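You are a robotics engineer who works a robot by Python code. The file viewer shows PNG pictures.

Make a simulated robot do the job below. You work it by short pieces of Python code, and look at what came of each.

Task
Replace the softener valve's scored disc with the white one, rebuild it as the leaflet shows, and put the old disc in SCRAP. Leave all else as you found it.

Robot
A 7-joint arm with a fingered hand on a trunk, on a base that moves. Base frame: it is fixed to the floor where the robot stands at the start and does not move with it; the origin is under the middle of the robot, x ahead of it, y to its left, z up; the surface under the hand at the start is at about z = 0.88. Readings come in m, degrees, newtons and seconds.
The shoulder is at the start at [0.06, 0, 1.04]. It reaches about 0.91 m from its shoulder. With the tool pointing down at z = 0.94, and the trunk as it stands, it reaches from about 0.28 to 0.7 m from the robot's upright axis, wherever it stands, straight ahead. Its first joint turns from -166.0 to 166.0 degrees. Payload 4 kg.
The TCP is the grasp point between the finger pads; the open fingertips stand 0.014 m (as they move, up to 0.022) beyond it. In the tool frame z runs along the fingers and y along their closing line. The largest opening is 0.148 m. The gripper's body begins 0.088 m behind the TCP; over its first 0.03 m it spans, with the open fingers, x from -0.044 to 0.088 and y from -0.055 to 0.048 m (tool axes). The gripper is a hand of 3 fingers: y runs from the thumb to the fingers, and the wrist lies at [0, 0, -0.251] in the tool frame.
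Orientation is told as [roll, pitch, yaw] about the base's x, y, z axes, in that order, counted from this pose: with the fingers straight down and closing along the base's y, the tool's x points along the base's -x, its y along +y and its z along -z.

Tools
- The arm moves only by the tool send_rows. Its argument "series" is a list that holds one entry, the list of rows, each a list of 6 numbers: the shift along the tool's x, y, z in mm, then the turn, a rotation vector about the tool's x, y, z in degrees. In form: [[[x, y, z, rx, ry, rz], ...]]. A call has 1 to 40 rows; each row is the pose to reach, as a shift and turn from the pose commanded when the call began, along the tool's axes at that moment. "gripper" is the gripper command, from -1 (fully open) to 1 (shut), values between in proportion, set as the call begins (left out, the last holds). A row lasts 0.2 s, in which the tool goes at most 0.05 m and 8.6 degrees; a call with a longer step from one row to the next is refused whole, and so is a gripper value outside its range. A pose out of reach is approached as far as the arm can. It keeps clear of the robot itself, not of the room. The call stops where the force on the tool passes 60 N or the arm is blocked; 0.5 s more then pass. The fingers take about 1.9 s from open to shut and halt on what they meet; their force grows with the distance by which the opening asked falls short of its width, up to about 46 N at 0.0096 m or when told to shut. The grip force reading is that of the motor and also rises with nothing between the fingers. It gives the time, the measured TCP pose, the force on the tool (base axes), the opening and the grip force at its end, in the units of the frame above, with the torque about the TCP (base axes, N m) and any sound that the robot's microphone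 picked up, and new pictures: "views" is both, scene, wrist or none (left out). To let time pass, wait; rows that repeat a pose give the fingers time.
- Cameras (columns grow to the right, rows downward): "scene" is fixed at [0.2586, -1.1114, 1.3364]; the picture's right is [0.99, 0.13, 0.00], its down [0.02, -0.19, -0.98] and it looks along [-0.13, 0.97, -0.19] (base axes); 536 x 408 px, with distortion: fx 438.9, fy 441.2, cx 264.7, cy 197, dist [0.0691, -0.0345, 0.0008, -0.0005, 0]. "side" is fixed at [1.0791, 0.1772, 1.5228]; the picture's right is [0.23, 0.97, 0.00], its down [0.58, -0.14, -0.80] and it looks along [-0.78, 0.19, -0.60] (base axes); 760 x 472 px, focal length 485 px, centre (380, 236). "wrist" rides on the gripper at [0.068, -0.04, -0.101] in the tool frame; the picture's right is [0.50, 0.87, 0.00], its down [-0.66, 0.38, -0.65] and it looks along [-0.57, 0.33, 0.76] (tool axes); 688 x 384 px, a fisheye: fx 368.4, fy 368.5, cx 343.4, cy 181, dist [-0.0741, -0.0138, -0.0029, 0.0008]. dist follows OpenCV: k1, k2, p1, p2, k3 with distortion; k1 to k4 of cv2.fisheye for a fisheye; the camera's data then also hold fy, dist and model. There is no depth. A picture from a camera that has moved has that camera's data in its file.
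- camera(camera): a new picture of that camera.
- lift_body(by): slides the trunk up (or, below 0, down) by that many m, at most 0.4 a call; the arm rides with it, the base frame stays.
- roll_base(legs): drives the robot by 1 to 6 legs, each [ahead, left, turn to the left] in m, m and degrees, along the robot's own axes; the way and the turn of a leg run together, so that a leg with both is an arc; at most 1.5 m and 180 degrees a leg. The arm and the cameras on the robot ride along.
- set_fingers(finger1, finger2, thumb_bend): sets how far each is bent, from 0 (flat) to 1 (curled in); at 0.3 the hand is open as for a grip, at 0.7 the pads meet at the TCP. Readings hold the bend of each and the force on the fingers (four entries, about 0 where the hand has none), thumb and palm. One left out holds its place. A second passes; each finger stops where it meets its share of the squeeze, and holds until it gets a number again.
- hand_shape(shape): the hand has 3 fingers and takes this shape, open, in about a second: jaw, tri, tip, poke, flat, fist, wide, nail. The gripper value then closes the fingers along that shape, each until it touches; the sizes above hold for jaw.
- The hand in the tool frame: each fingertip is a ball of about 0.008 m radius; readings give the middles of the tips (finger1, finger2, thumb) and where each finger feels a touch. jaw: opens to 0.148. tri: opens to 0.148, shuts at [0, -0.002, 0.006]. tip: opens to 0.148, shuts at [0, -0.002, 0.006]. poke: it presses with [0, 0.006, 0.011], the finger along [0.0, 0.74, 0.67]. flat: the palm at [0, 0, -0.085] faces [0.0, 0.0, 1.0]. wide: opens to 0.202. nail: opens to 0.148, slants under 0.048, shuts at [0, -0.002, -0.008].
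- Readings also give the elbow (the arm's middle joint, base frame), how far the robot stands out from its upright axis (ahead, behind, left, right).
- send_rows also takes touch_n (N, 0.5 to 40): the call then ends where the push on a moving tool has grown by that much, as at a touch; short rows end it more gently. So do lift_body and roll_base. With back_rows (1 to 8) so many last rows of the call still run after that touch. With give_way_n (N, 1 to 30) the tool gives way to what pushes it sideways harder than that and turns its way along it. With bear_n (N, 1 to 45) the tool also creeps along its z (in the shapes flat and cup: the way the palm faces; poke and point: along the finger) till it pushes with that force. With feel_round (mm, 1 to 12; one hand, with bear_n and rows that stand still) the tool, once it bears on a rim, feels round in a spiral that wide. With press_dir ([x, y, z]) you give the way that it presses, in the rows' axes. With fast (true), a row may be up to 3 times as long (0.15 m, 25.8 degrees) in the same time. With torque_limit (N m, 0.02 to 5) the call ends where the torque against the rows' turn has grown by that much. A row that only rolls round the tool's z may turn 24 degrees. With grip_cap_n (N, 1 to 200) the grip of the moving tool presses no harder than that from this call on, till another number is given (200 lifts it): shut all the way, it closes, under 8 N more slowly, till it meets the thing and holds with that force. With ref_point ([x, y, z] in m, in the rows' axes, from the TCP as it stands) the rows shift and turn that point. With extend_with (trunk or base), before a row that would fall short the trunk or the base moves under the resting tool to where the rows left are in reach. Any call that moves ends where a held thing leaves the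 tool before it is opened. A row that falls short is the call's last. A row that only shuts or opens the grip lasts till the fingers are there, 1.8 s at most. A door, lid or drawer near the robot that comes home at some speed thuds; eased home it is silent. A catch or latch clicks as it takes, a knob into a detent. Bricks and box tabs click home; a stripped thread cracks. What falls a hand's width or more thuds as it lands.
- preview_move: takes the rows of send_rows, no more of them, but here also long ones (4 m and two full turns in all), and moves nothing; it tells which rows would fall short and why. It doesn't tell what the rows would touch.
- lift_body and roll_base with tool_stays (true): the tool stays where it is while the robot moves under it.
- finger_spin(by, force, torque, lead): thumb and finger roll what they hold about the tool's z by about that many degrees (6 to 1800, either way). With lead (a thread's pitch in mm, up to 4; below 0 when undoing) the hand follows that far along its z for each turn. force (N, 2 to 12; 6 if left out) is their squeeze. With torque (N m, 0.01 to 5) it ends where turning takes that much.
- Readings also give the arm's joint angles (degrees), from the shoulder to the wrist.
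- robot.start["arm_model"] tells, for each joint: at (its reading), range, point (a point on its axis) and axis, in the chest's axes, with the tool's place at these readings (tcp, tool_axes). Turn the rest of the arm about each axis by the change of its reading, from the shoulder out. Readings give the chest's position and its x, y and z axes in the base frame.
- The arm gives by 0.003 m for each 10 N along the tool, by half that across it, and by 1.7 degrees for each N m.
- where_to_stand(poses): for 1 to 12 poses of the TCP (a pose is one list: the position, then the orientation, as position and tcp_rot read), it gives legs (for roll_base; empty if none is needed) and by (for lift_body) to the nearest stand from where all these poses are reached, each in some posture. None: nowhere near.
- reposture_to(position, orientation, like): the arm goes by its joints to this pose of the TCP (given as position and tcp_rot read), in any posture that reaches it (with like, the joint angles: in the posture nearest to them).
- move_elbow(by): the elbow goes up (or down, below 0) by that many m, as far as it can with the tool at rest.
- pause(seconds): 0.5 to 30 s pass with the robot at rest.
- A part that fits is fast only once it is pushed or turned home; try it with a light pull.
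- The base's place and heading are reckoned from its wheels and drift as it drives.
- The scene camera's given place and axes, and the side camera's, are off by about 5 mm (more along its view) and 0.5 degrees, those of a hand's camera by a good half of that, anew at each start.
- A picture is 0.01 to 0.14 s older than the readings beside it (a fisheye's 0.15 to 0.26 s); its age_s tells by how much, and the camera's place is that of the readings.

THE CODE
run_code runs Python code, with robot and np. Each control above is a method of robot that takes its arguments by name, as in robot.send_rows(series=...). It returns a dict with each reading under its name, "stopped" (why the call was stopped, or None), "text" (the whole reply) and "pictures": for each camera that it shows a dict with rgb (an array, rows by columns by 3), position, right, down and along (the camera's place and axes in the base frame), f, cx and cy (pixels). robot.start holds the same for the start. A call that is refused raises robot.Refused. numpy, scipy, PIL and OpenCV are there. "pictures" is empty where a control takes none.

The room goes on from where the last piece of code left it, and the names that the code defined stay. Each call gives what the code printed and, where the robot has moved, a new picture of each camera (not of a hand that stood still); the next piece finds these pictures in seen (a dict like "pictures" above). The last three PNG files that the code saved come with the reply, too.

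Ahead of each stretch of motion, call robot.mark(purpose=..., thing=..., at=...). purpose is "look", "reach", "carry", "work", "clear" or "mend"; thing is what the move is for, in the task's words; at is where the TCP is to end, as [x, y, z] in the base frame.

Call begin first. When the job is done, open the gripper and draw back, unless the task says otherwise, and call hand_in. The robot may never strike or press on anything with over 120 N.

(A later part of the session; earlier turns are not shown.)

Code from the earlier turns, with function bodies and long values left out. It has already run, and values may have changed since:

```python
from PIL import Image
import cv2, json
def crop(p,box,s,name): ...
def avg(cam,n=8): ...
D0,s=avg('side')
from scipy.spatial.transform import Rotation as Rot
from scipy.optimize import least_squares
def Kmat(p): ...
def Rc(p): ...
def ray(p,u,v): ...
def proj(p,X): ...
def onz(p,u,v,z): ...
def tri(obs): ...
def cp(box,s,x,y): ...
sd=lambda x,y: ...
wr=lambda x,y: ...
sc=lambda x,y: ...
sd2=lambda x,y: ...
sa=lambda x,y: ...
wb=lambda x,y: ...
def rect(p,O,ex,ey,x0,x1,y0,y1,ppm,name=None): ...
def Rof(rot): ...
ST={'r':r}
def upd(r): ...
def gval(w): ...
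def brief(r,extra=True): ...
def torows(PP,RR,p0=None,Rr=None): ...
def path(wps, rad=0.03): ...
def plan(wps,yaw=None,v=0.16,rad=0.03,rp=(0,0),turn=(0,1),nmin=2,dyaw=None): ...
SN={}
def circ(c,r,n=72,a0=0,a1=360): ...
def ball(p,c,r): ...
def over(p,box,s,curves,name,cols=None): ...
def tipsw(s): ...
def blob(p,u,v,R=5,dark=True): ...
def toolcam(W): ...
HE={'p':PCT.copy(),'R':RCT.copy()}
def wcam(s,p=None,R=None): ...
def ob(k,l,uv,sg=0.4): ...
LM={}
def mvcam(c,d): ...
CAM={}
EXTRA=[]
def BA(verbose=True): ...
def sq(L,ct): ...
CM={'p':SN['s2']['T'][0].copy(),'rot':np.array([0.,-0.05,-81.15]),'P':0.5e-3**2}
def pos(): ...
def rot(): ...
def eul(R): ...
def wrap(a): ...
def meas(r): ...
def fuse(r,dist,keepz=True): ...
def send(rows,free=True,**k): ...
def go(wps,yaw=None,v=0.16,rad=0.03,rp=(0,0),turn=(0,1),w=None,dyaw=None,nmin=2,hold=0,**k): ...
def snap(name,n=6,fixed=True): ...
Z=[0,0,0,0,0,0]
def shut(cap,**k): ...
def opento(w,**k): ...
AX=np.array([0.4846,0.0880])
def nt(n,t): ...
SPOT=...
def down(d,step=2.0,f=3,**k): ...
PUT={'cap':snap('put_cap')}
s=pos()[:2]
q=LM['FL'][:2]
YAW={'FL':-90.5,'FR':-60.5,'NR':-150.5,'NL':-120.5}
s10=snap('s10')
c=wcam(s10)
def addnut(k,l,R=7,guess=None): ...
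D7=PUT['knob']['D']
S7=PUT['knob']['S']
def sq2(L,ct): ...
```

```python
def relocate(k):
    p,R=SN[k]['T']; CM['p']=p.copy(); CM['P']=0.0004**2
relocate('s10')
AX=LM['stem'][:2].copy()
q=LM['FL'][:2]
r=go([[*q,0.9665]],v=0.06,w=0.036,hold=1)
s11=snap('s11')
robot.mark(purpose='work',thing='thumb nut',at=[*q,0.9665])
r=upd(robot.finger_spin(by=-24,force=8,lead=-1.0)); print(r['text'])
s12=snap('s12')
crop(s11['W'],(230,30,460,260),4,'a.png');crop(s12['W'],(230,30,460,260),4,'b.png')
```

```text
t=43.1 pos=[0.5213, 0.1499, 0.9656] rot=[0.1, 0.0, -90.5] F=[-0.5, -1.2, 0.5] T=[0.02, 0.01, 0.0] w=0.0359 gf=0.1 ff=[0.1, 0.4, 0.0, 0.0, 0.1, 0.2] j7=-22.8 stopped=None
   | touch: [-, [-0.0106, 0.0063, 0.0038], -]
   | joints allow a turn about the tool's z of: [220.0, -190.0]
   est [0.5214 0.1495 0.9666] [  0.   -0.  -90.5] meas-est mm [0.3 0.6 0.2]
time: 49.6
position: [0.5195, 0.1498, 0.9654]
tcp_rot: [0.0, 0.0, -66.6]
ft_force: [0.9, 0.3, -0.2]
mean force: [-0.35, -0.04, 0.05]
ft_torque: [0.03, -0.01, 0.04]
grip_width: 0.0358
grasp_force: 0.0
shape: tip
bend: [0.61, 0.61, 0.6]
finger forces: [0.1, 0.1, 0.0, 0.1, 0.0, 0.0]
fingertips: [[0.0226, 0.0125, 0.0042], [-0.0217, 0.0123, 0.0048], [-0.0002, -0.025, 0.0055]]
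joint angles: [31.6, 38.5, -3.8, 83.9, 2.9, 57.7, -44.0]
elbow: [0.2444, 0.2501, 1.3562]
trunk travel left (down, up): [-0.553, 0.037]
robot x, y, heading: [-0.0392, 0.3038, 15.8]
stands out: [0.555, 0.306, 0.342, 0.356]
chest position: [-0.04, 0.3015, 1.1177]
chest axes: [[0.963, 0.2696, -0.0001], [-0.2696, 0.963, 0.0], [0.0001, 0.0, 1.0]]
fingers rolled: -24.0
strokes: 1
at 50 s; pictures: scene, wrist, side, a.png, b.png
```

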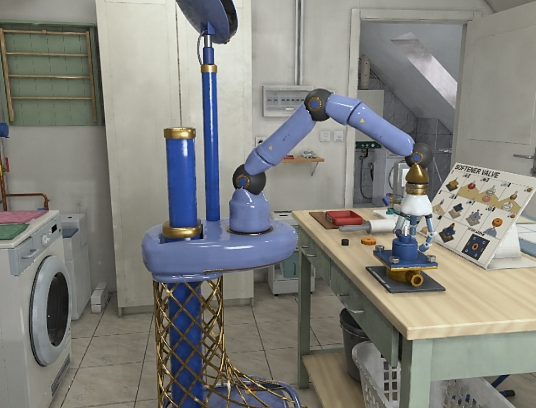

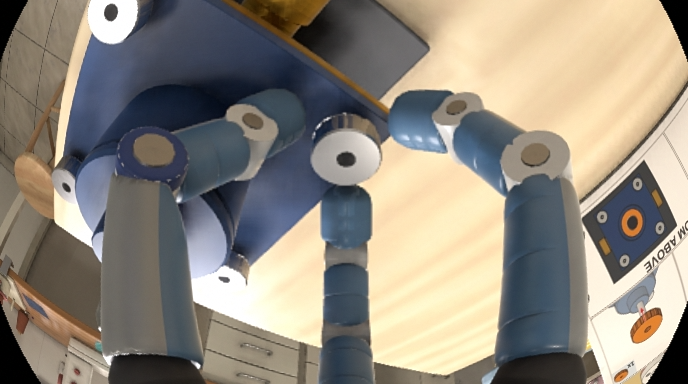

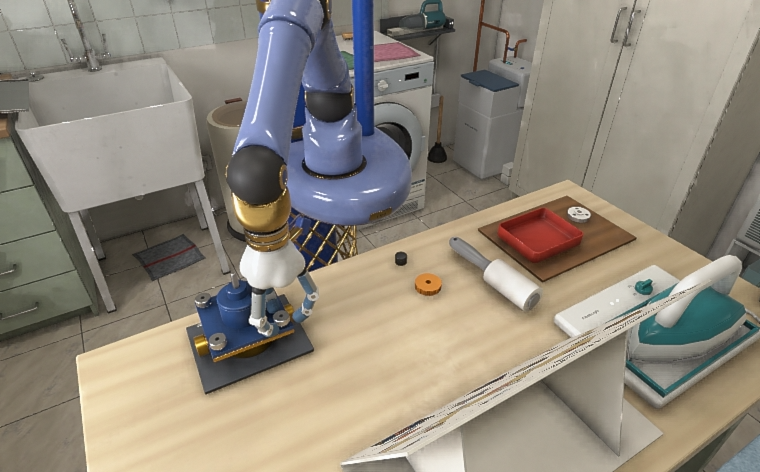

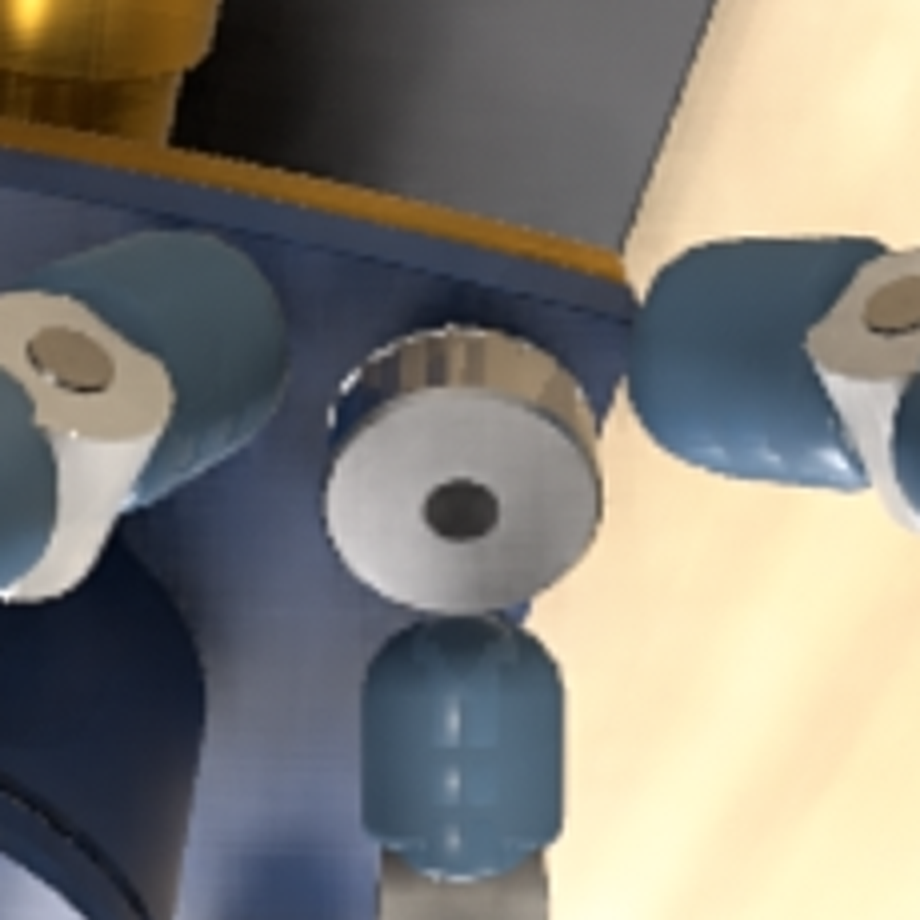

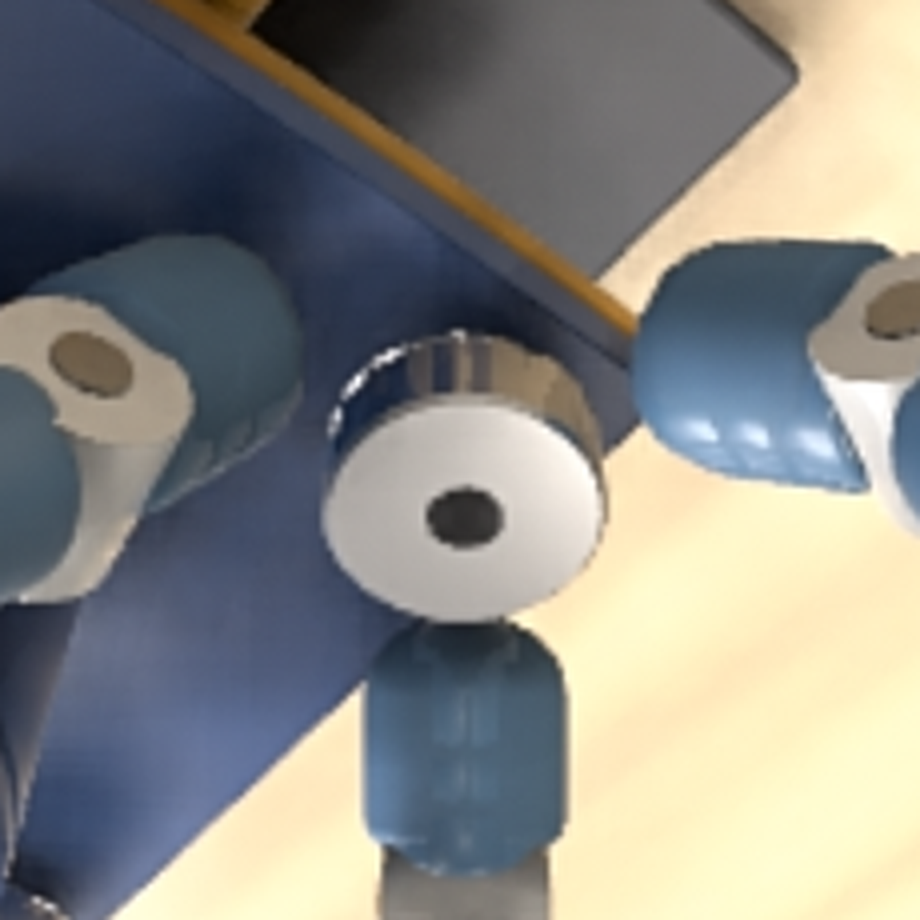

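```python
def tcam(W):
    p=dict(W); p['position']=HE['p'].copy(); p['right'],p['down'],p['along']=HE['R']; return p
def onplane(c,u,v,n,d):
    o,r_=ray(c,u,v); return o+r_*(d-o@n)/(r_@n)
for k,th,f1 in [('s4',[(272,128),(172,154)],[(440,112),(518,158)]),('s12',[(252,120),(152,150)],[(456,107),(535,154)])]:
    c=tcam(SN[k]['W'])
    for hw in (0.009,0.011):
        print(k,hw,'thumb',[np.round([-X[1],X[2]],4).tolist() for X in [onplane(c,*uv,np.array([1.,0,0]),hw) for uv in th]],
          'f1',[np.round([X@[0.866,0.5,0],X[2]],4).tolist() for X in [onplane(c,*uv,np.array([0.5,-0.866,0]),hw) for uv in f1]])
# flat side views of the fingers
c=tcam(SN['s4']['W'])
def grid(im,x0,x1,y0,y1,ppm,st=0.01):
    im=np.ascontiguousarray(im)
    for x in np.arange(np.ceil(x0/st)*st,x1,st):
        u=int((x-x0)*ppm); cv2.line(im,(u,0),(u,im.shape[0]),(255,0,0),1); cv2.putText(im,'%d'%round(x*1000),(u+2,12),0,0.4,(255,0,0),1)
    for y in np.arange(np.ceil(y0/st)*st,y1,st):
        v=int((y1-y)*ppm); cv2.line(im,(0,v),(im.shape[1],v),(255,0,0),1); cv2.putText(im,'%d'%round(y*1000),(2,v-2),0,0.4,(255,0,0),1)
    return im
A=grid(rect(c,[0,0,0],[0,-1,0],[0,0,-1],0,0.08,-0.02,0.07,7000),0,0.08,-0.02,0.07,7000)
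B=grid(rect(c,[0,0,0],[0.866,0.5,0],[0,0,-1],0,0.08,-0.02,0.07,7000),0,0.08,-0.02,0.07,7000)
Image.fromarray(np.hstack([A,B])).save('a.png')
s=SN['s4']; Sc=dict(CAM['S']); Sc['rgb']=s['S']['rgb']; Dc=dict(CAM['D']); Dc['rgb']=s['D']['rgb']
R=Rof(s['rot'])
A=grid(rect(Sc,s['pos'],R@[0,-1,0],[0,0,1],0,0.08,-0.02,0.07,7000),0,0.08,-0.02,0.07,7000)
B=grid(rect(Dc,s['pos'],R@[0.866,0.5,0],[0,0,1],0,0.08,-0.02,0.07,7000),0,0.08,-0.02,0.07,7000)
Image.fromarray(np.hstack([A,B])).save('b.png')
s=SN['s12']; crop(s['W'],(40,60,340,330),4,'c.png')
```

```text
s4 0.009 thumb [[0.0295, -0.0143], [0.0506, -0.0402]] f1 [[0.0364, -0.0104], [0.0495, -0.0406]]
s4 0.011 thumb [[0.0298, -0.0173], [0.0502, -0.0423]] f1 [[0.0364, -0.0135], [0.0491, -0.0426]]
s12 0.009 thumb [[0.0357, -0.0147], [0.0554, -0.0416]] f1 [[0.0414, -0.0114], [0.0537, -0.0416]]
s12 0.011 thumb [[0.0358, -0.0177], [0.0548, -0.0437]] f1 [[0.0412, -0.0144], [0.0531, -0.0437]]
at 50 s; pictures: a.png, b.png, c.png
```

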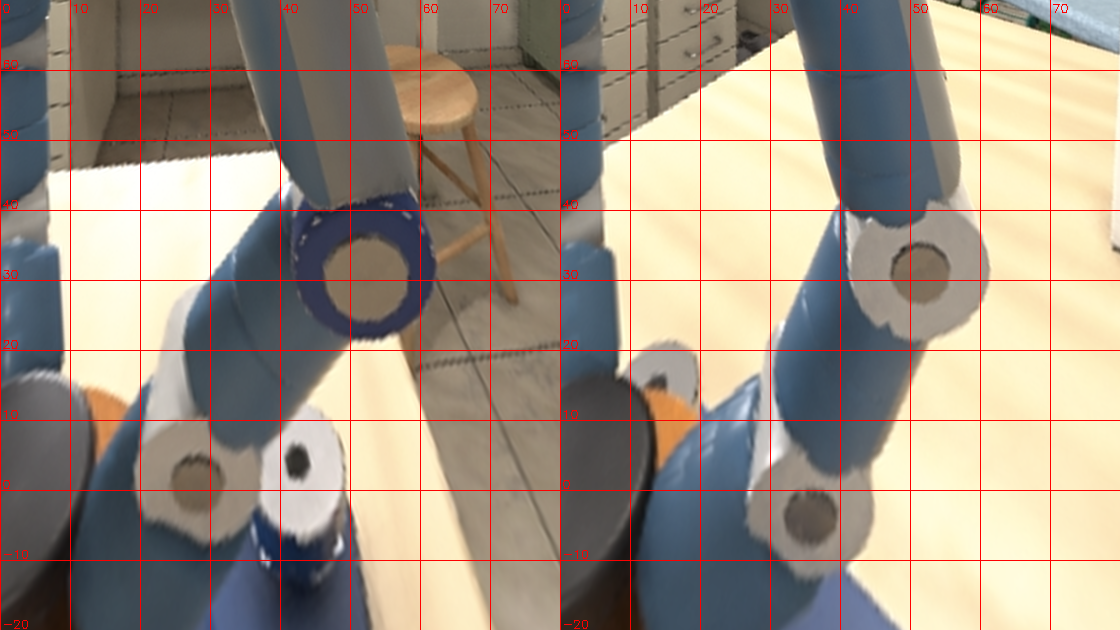

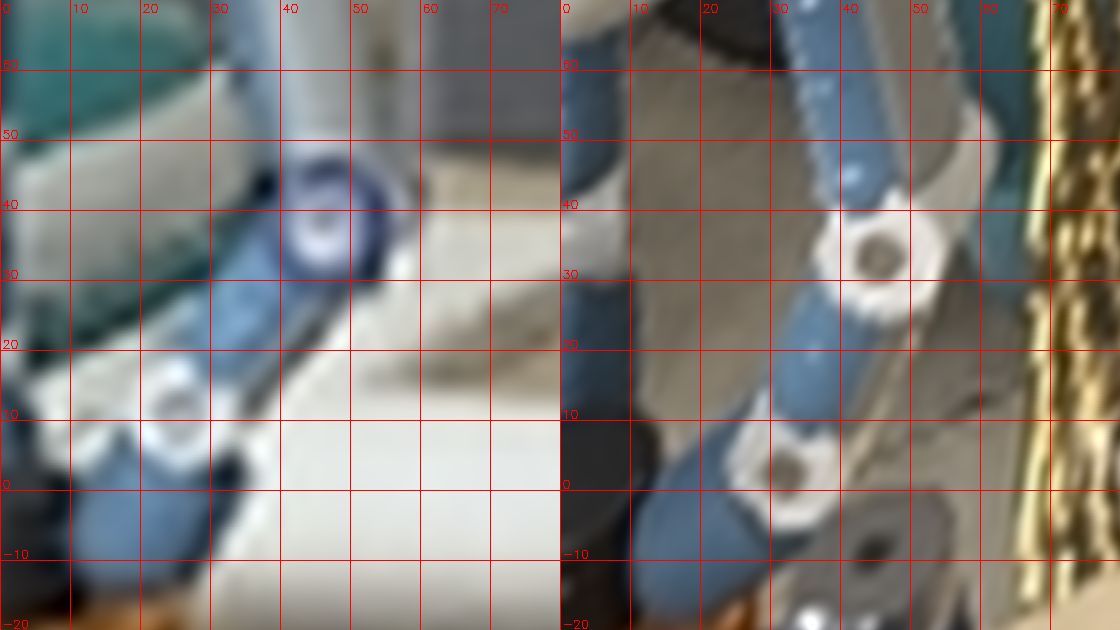

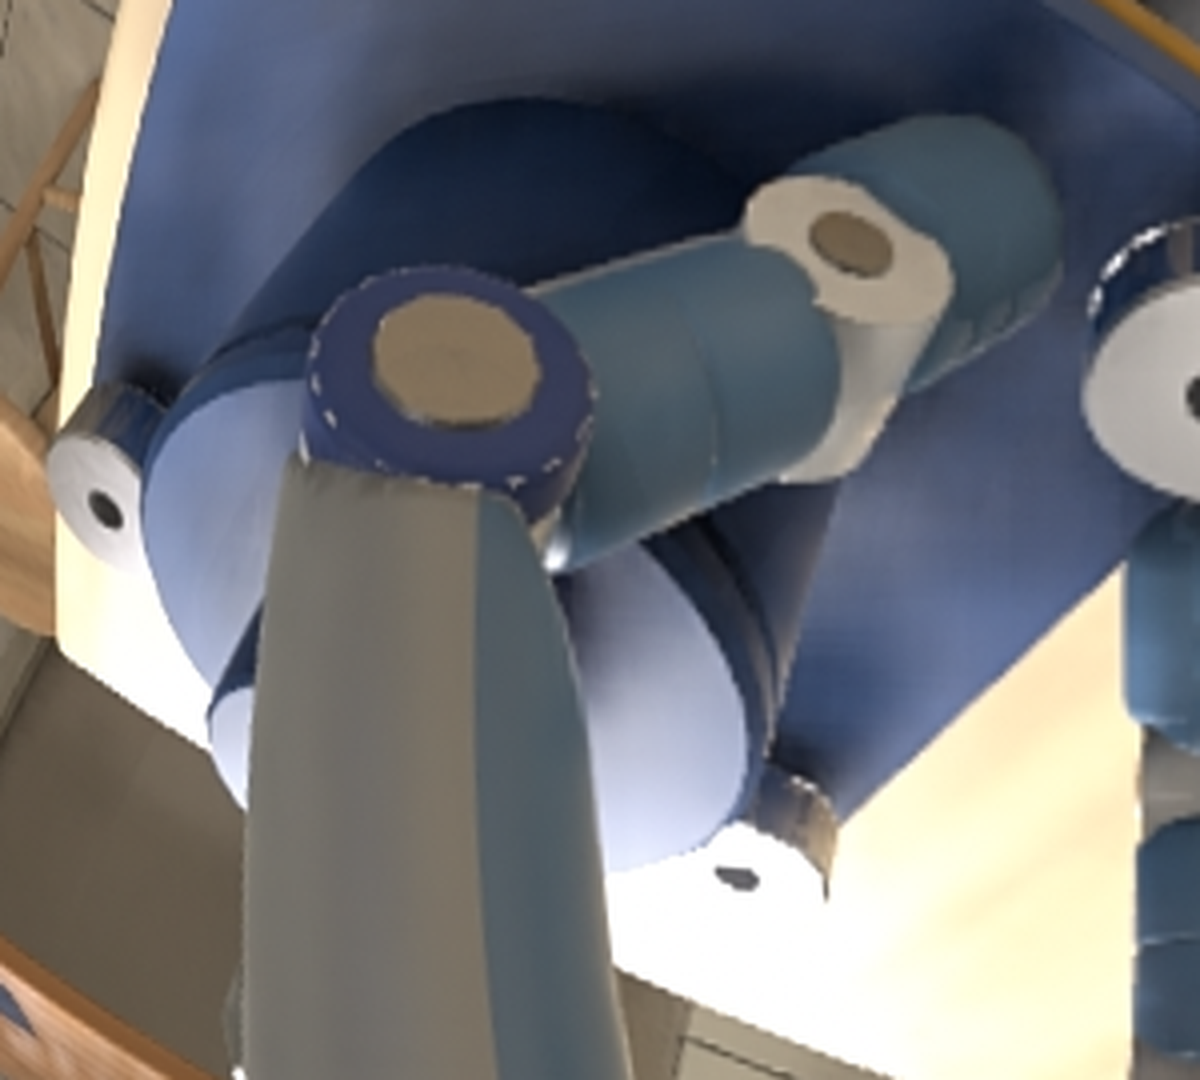

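```python
CM['rot']=np.array([0.03,0,-66.55])
import io,contextlib
def quiet(fn,*a,**k):
    with contextlib.redirect_stdout(io.StringIO()): return fn(*a,**k)
def extra(r):
    known=('time','position','tcp_rot','ft_force','ft_torque','grip_width','grasp_force','shape','bend','finger forces','fingertips','joint angles','elbow','trunk travel','robot x','stands out','chest','touch','joints allow','mean force')
    return [l for l in r['text'].split('\n') if l.strip() and not l.startswith(known)]
def line(tag,r): print(tag,'t',r['time'],'z',r['position'][2],'yaw',r['tcp_rot'][2],'Fm',r.get('mean force'),'Tz',r['ft_torque'][2],'w',r['grip_width'],'ff',[r['finger forces'][i] for i in(0,1,4)],extra(r))
def roll(yaw,dz=0,pre=1,post=0,dxy=None,**k):
    a=float(-wrap(yaw-rot()[2])); n=max(1,int(np.ceil(abs(a)/23.9)))
    t=np.zeros(3) if dxy is None else Rof(rot()).T@np.r_[dxy,0]*1000
    rows=[Z]*pre+[[float(t[0])*(i+1)/n,float(t[1])*(i+1)/n,-dz*1000*(i+1)/n,0,0,a*(i+1)/n] for i in range(n)]
    rows+=[rows[-1]]*post
    return quiet(send,rows,free=False,**k)
def hole(W,guess=(346,159)): return np.array(blob(W,*guess,12))
y0=YAW['FL']; H=23
rec=[]
try:
    for i in range(3):
        r=roll(y0-H,dz=0 if i==0 else -0.0008,pre=0 if i==0 else 1,gripper=gval(0.034)); line('back',r)
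        r=roll(y0+H,dz=0.001,post=2,gripper=1.0,grip_cap_n=12); line('turn',r)
        s=snap('u%d'%i,3,False); rec.append(s); print('   hole',hole(s['W']).round(2))
        if r['stopped'] or r['mean force'][2]>-0.6: break
except robot.Refused as e: print(e)
crop(rec[0]['W'],(230,30,460,260),4,'a.png');crop(rec[-1]['W'],(230,30,460,260),4,'b.png')
```

```text
back t 50.7 z 0.9666 yaw -113.5 Fm None Tz 0.01 w 0.0358 ff [0.0, 0.0, 0.0] []
turn t 53.2 z 0.9662 yaw -67.2 Fm [-1.24, 0.12, -0.09] Tz 0.0 w 0.0211 ff [8.6, 9.1, 10.9] []
   hole [346.27 160.05]
at 53 s; pictures: scene, wrist, side, a.png, b.png
```

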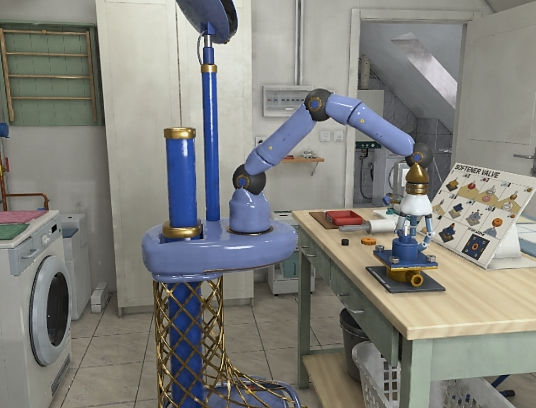

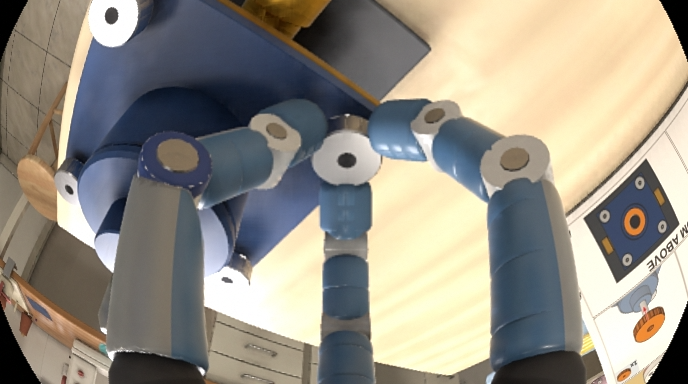

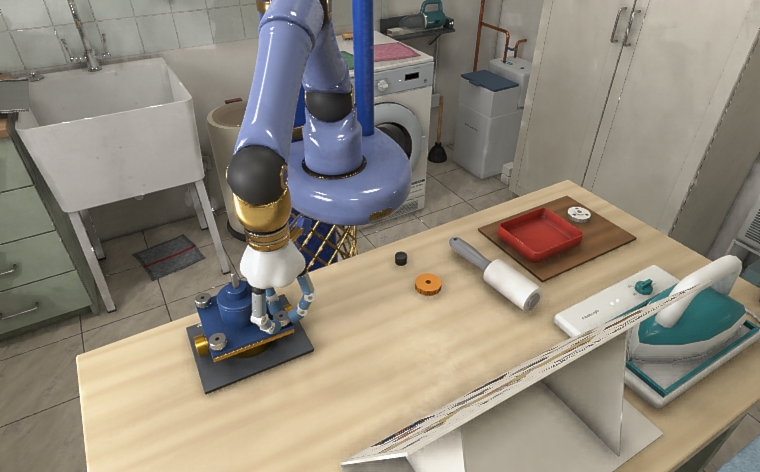

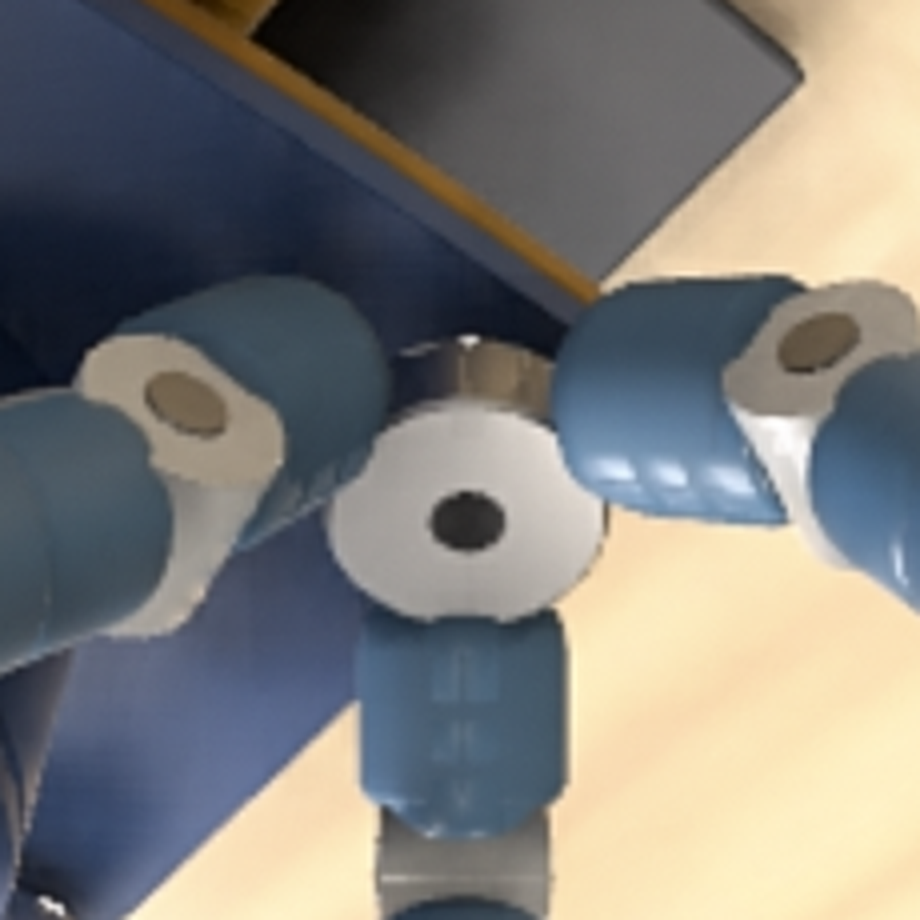

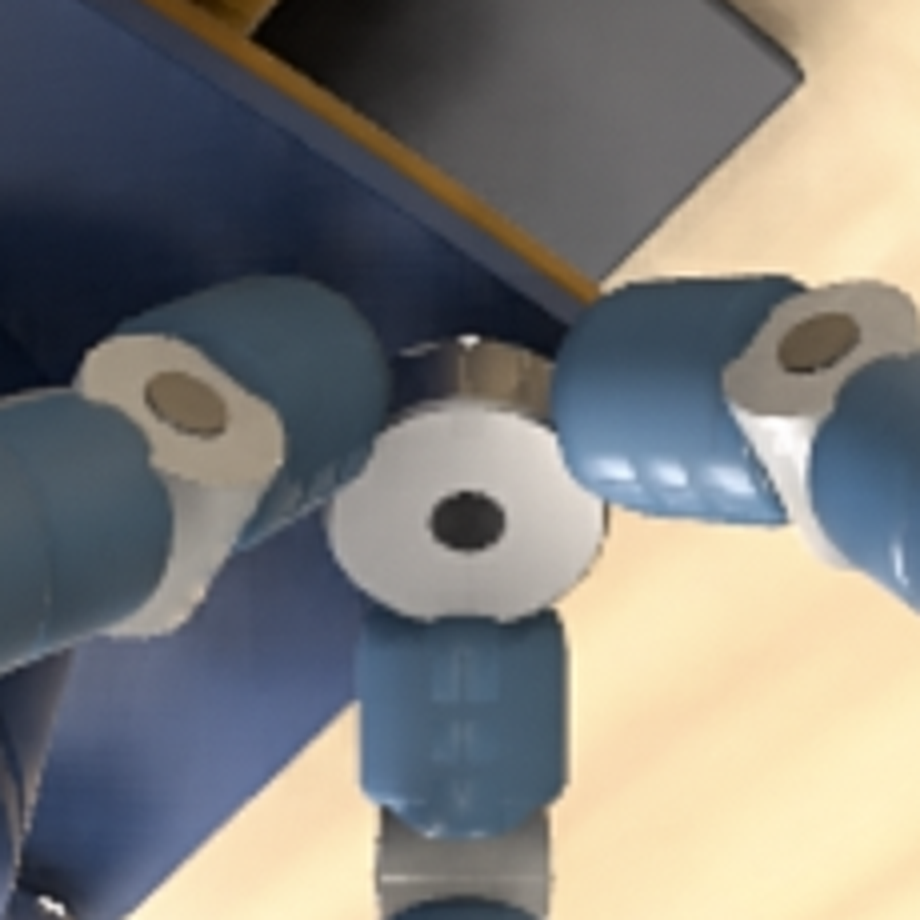

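```python
z0=pos()[2]
r=send([[0,0,-z,0,0,0] for z in (1,2,3,4,4,4)],touch_n=3,free=False)
s=snap('u0b',3); print(hole(s['W']))
crop(s['W'],(230,30,460,260),4,'a.png')
```

```text
t=54.3 pos=[0.5195, 0.1497, 0.9661] rot=[-0.2, -0.1, -67.2] F=[-1.1, 0.7, 0.0] T=[0.01, -0.01, -0.01] w=0.0206 gf=12.2 ff=[8.8, 9.3, 0.1, 0.1, 10.9, 0.0] j7=-43.0 stopped=stopped in row 3: the force on the tool changed by as much as was asked; the commanded pose now lies on the row's line, as far along as the tool got
   | touch: [[0.0093, 0.0062, 0.005], [-0.0118, 0.0063, 0.0046], [-0.0013, -0.0122, 0.0066]]
   | joints allow a turn about the tool's z of: [250.0, -170.0]
   | stopped in row 3: the force on the tool changed by as much as was asked; the commanded pose now lies on the row's line, as far along as the tool got
   est [0.5214 0.1495 0.9668] [  0.    0.  -67.5] meas-est mm [-1.3  0.3  0. ]
[346.11657324 159.56207664]
at 54 s; pictures: scene, wrist, side, a.png
```

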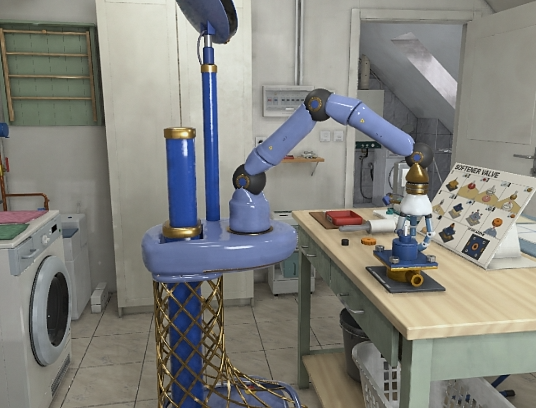

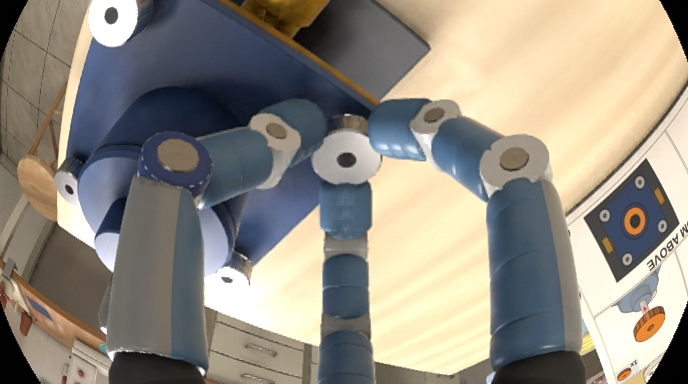

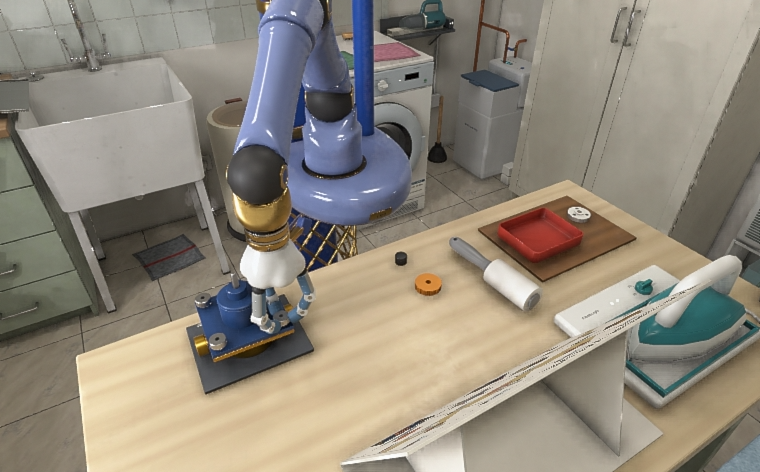

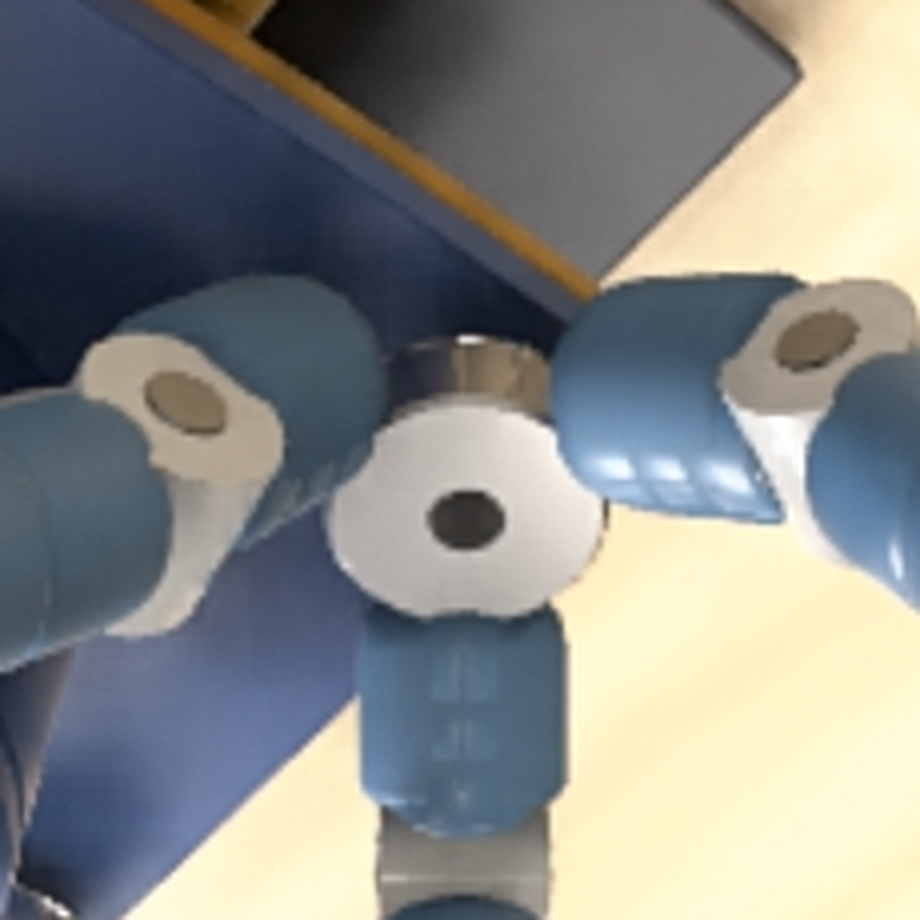

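```python
def locate(s,names,free=None,R_=8):
    # solve hand translation from nut holes in `names`; optional height of nut `free`
    c=wcam(s); O=[]
    for l in names+([free] if free else []):
        u,v=proj(c,LM[l] if l!=free else [*LM[l][:2],s['pos'][2]-0.0013])[0]
        rr=12 if l==free else R_ if np.linalg.norm(LM[l]-c['position'])<0.17 else 6
        O.append(blob(s['W'],u,v,rr))
    O=np.array(O)
    def f(x):
        cc=wcam(s,s['pos']+x[:3],Rot.from_rotvec(x[4:7]).as_matrix()@Rof(s['rot']))
        X=[LM[l] for l in names]+([LM[free]+[0,0,x[3]]] if free else [])
        return np.r_[((proj(cc,X)-O)/0.25).ravel(),x[:3]/0.002,x[3]/0.02,x[4:7]/0.0015]
    o=least_squares(f,np.zeros(7),x_scale=0.001)
    return (o.x[:4]*1e3).round(2),round(o.cost,1)
for k in ['s12','u0','u0b']:
    if k=='s12': SN[k]['rot']=np.array([0,0,-66.6])
    print(k,locate(SN[k],['NL','FR'],'FL'))
TOT={'FL':70}
for i in range(4):
    r=roll(y0-H,dz=0 if i==0 else -0.0018,pre=1,gripper=gval(0.033)); line('back',r)
    r=roll(y0+H,dz=0.002,post=2,gripper=1.0,grip_cap_n=12); line('turn',r); TOT['FL']+=2*H
    s=snap('v%d'%i,3,False); print('   ',TOT['FL'],locate(s,['NL','FR'],'FL'))
    if r['stopped'] or r['mean force'][2]>-0.8: break
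crop(s['W'],(230,30,460,260),4,'b.png')
```

```text
s12 (array([-0.69,  0.5 , -0.04, -0.73]), np.float64(1.0))
u0 (array([-1.13,  0.56, -0.32,  0.08]), np.float64(5.6))
u0b (array([-0.86,  0.35,  0.53,  0.33]), np.float64(3.4))
back t 56.7 z 0.9665 yaw -113.3 Fm None Tz 0.0 w 0.0334 ff [0.0, 0.0, 0.1] []
turn t 58.2 z 0.9665 yaw -67.0 Fm [-2.78, -0.81, -4.38] Tz -0.04 w 0.0204 ff [9.0, 10.2, 11.6] []
    116 (array([-1.65,  0.62, -1.56, -1.15]), np.float64(11.5))
back t 60.5 z 0.9663 yaw -113.7 Fm None Tz -0.01 w 0.0329 ff [0.0, 0.0, 0.1] []
turn t 62.6 z 0.9664 yaw -67.5 Fm [-1.29, 0.6, -3.5] Tz -0.04 w 0.0201 ff [10.0, 9.6, 9.6] []
    162 (array([-1.04,  0.47, -1.55,  0.03]), np.float64(2.0))
back t 64.5 z 0.9662 yaw -113.5 Fm None Tz 0.02 w 0.0317 ff [0.0, 0.0, 0.0] []
turn t 66.4 z 0.9666 yaw -67.1 Fm [-1.38, -0.15, -4.75] Tz -0.02 w 0.0195 ff [9.9, 9.7, 10.1] []
    208 (array([-1.45,  0.99, -1.62, -0.5 ]), np.float64(6.7))
back t 68.7 z 0.9653 yaw -113.6 Fm None Tz 0.02 w 0.0327 ff [0.1, 0.1, 0.0] []
turn t 70.2 z 0.9664 yaw -67.2 Fm [-2.08, 0.26, -4.69] Tz -0.03 w 0.0194 ff [10.0, 9.1, 10.6] []
    254 (array([-1.77,  1.  , -2.09, -0.5 ]), np.float64(4.0))
at 70 s; pictures: scene, wrist, side, b.png
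```

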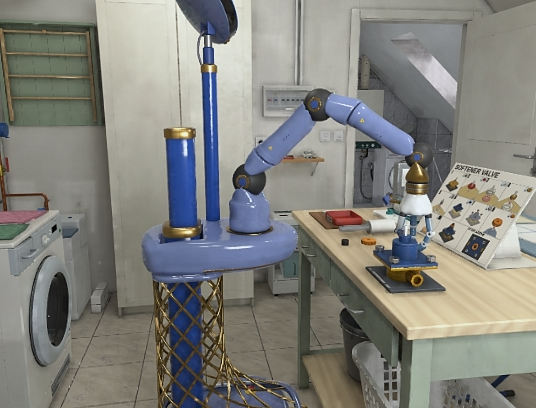

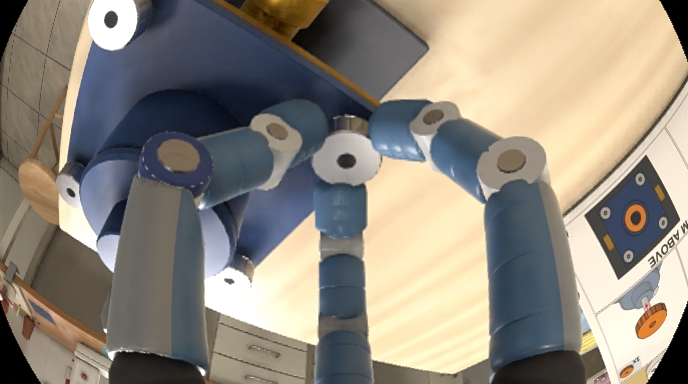

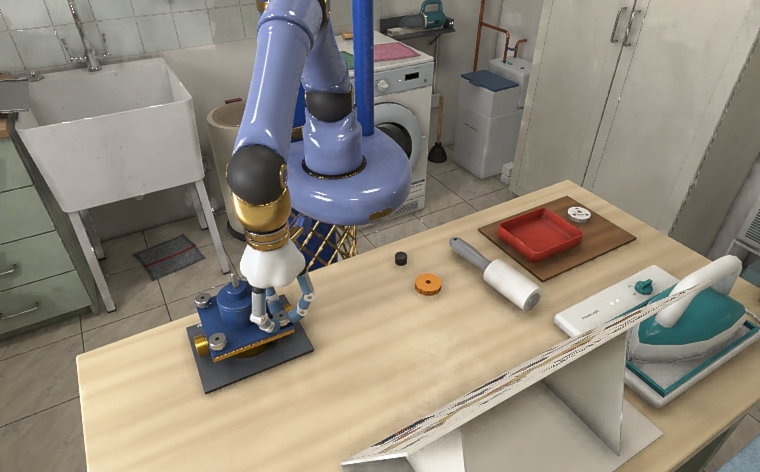

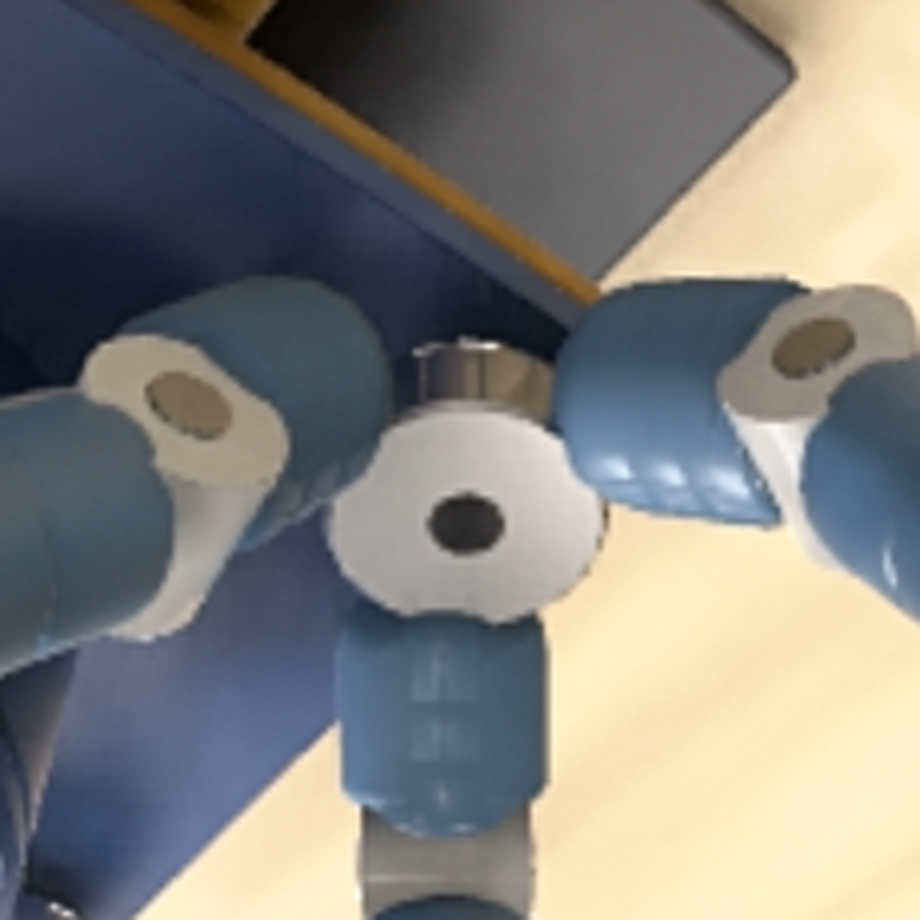

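```python
s=snap('v4',8)
for k in ['s10','s11','s12','u0b','v4']:
    if 'D' in SN[k]: print(k,np.round(blob(SN[k]['D'],280.3,315.2,3),2))
print(np.round(blob(D0,280.3,315.2,3),2))
ims=[np.array(crop(SN[k]['D'],(262,300,302,335),12,'t.png')) for k in ['s10','s12','u0b','v4']]
Image.fromarray(np.vstack([np.hstack(ims[:2]),np.hstack(ims[2:])])).save('a.png')
ims=[np.array(crop(SN[k]['W'],(310,105,385,190),6,'t.png')) for k in ['u0','u0b','v0','v1','v2','v4']]
Image.fromarray(np.vstack([np.hstack(ims[:3]),np.hstack(ims[3:])])).save('b.png')
import os; os.remove('t.png')
print(ST['r']['text'])
```

```text
s10 [280.55 315.34]
s11 [280.54 315.35]
s12 [280.6  315.33]
u0b [280.52 315.24]
v4 [280.53 315.07]
[280.54 315.34]
time: 70.2
position: [0.5199, 0.1498, 0.9664]
tcp_rot: [-0.1, 0.1, -67.2]
ft_force: [-2.4, -0.8, -4.8]
mean force: [-2.08, 0.26, -4.69]
ft_torque: [0.03, 0.04, -0.03]
grip_width: 0.0194
grasp_force: 12.2
shape: tip
bend: [0.65, 0.65, 0.65]
finger forces: [10.0, 9.1, 0.0, 0.0, 10.6, 0.1]
fingertips: [[0.0148, 0.0095, 0.0057], [-0.018, 0.0075, 0.0048], [-0.0002, -0.0171, 0.0055]]
touch: [[0.0086, 0.0069, 0.0059], [-0.0123, 0.006, 0.0049], [0.0001, -0.0115, 0.0064]]
joint angles: [32.3, 38.4, -2.8, 83.7, 2.0, 58.1, -42.7]
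elbow: [0.2474, 0.2471, 1.3575]
joints allow a turn about the tool's z of: [250.0, -170.0]
trunk travel left (down, up): [-0.553, 0.037]
robot x, y, heading: [-0.0393, 0.3038, 15.8]
stands out: [0.555, 0.306, 0.342, 0.352]
chest position: [-0.04, 0.3014, 1.1177]
chest axes: [[0.963, 0.2695, -0.0001], [-0.2695, 0.963, 0.0001], [0.0001, -0.0001, 1.0]]
at 70 s; pictures: a.png, b.png
```

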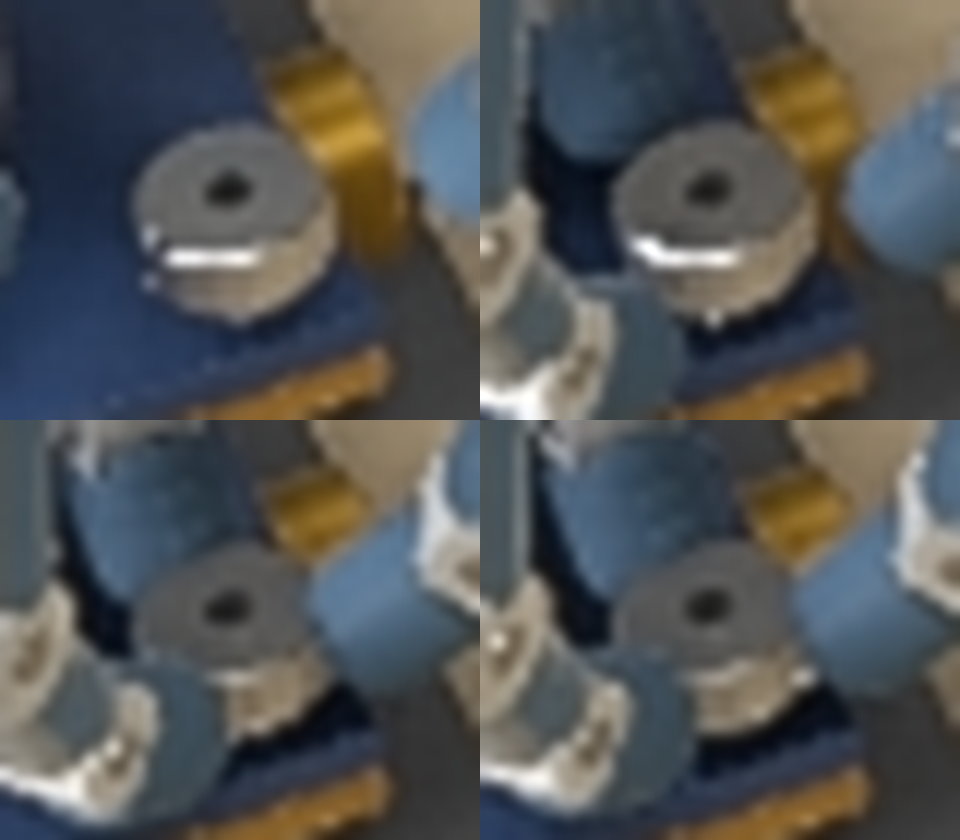

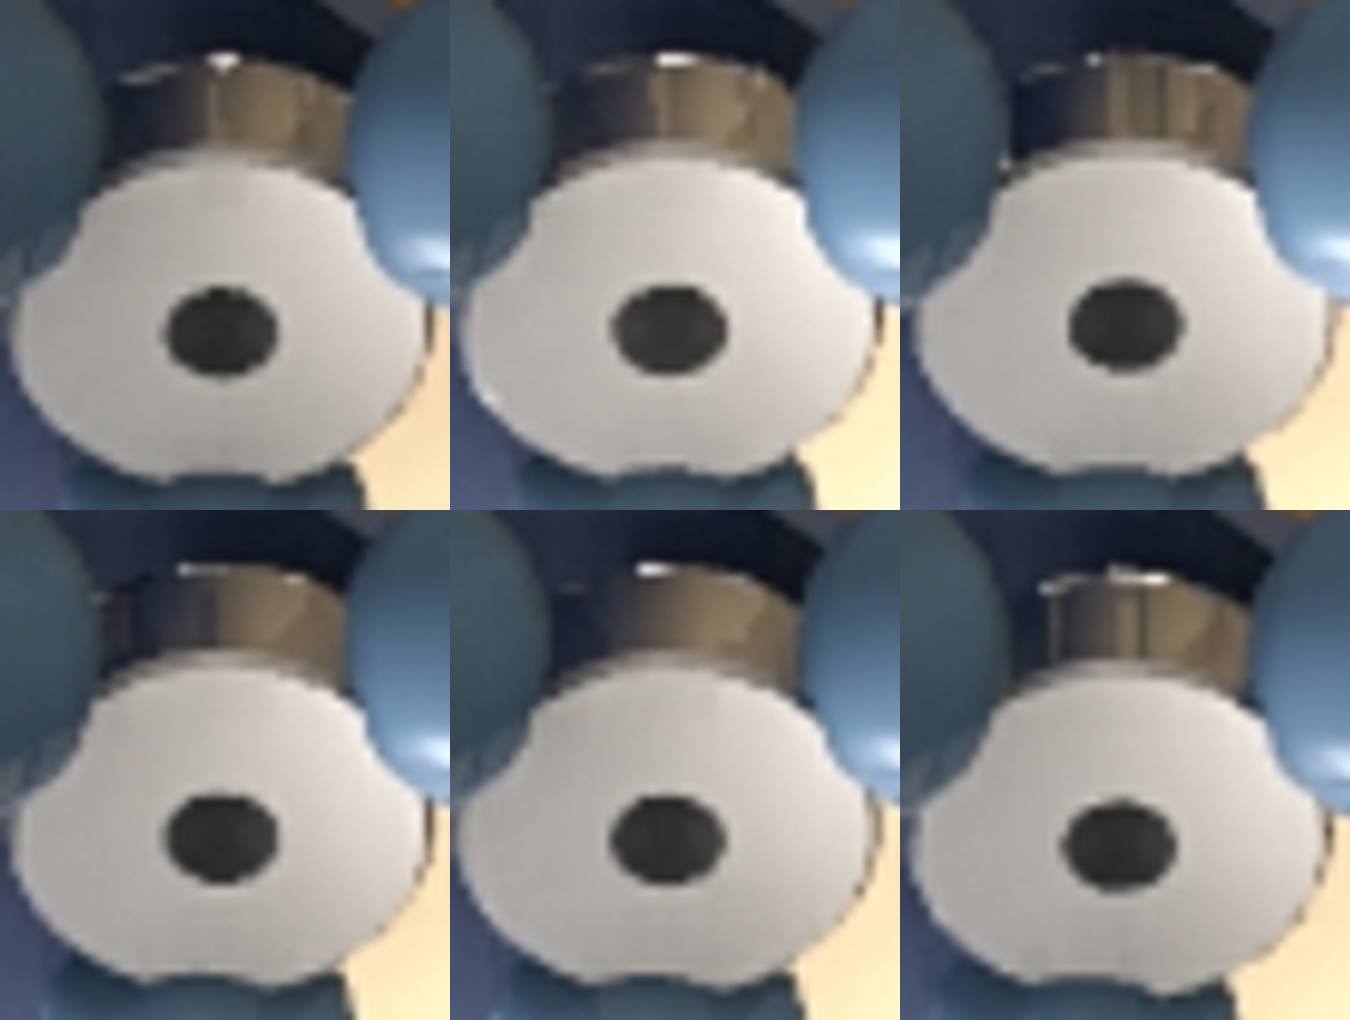

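```python
import time
H=23.85
def rise(l,n=4):
    D,_=avg('side',n); c=CAM['D']; u,v=proj(c,LM[l])[0]; b0=np.array(blob(D0,u,v,3))
    d=proj(c,LM[l]+[0,0,0.001])[0]-[u,v]; g=b0+d*TOT.get(l,0)/360
    b=np.array(blob(D,*g,3)); return round(float((b-b0)@d/(d@d)),2)
t0=time.time()
for i in range(8):
    r=roll(y0-H,dz=-0.0016 if i else -0.0019,pre=1,gripper=gval(0.032))
    if r['stopped'] or max(r['finger forces'])>0.8: line('back',r)
    r=roll(y0+H,dz=0.0017,post=2,gripper=1.0,grip_cap_n=10); TOT['FL']+=2*H; line('turn %d %s'%(TOT['FL'],rise('FL')),r)
    if r['stopped'] or r['mean force'][2]>-1.0: break
print(time.time()-t0,pos())
s=snap('v5',3); crop(s['W'],(230,30,460,260),4,'b.png')
```

```text
turn 301 0.68 t 74.3 z 0.967 yaw -66.4 Fm [-0.56, -0.39, -2.5] Tz -0.02 w 0.0202 ff [8.2, 7.9, 8.8] []
turn 349 0.73 t 77.9 z 0.967 yaw -66.5 Fm [-1.3, 0.21, -4.05] Tz 0.0 w 0.0208 ff [7.6, 7.2, 8.9] []
turn 397 0.78 t 82.0 z 0.9664 yaw -66.3 Fm [-2.2, -0.36, -4.22] Tz 0.0 w 0.0194 ff [7.6, 7.5, 10.3] []
turn 444 0.83 t 86.5 z 0.9676 yaw -66.1 Fm [-1.61, -0.4, -1.48] Tz -0.02 w 0.0202 ff [7.5, 8.8, 8.8] []
turn 492 0.95 t 90.3 z 0.9669 yaw -66.6 Fm [-0.1, -0.35, -3.36] Tz -0.03 w 0.0204 ff [7.6, 8.2, 8.5] []
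turn 540 1.11 t 94.1 z 0.9667 yaw -66.5 Fm [-0.38, 0.3, -3.73] Tz -0.03 w 0.0196 ff [7.9, 8.9, 8.5] []
turn 587 1.14 t 98.1 z 0.9672 yaw -66.5 Fm [-1.72, -0.59, -1.39] Tz 0.0 w 0.0199 ff [8.5, 7.8, 7.9] []
turn 635 1.36 t 102.1 z 0.9674 yaw -66.3 Fm [-1.86, -0.52, -2.07] Tz -0.03 w 0.02 ff [7.5, 8.2, 8.3] []
154.44673871994019 [0.5213681  0.14947293 0.96991291]
at 102 s; pictures: scene, wrist, side, b.png
```

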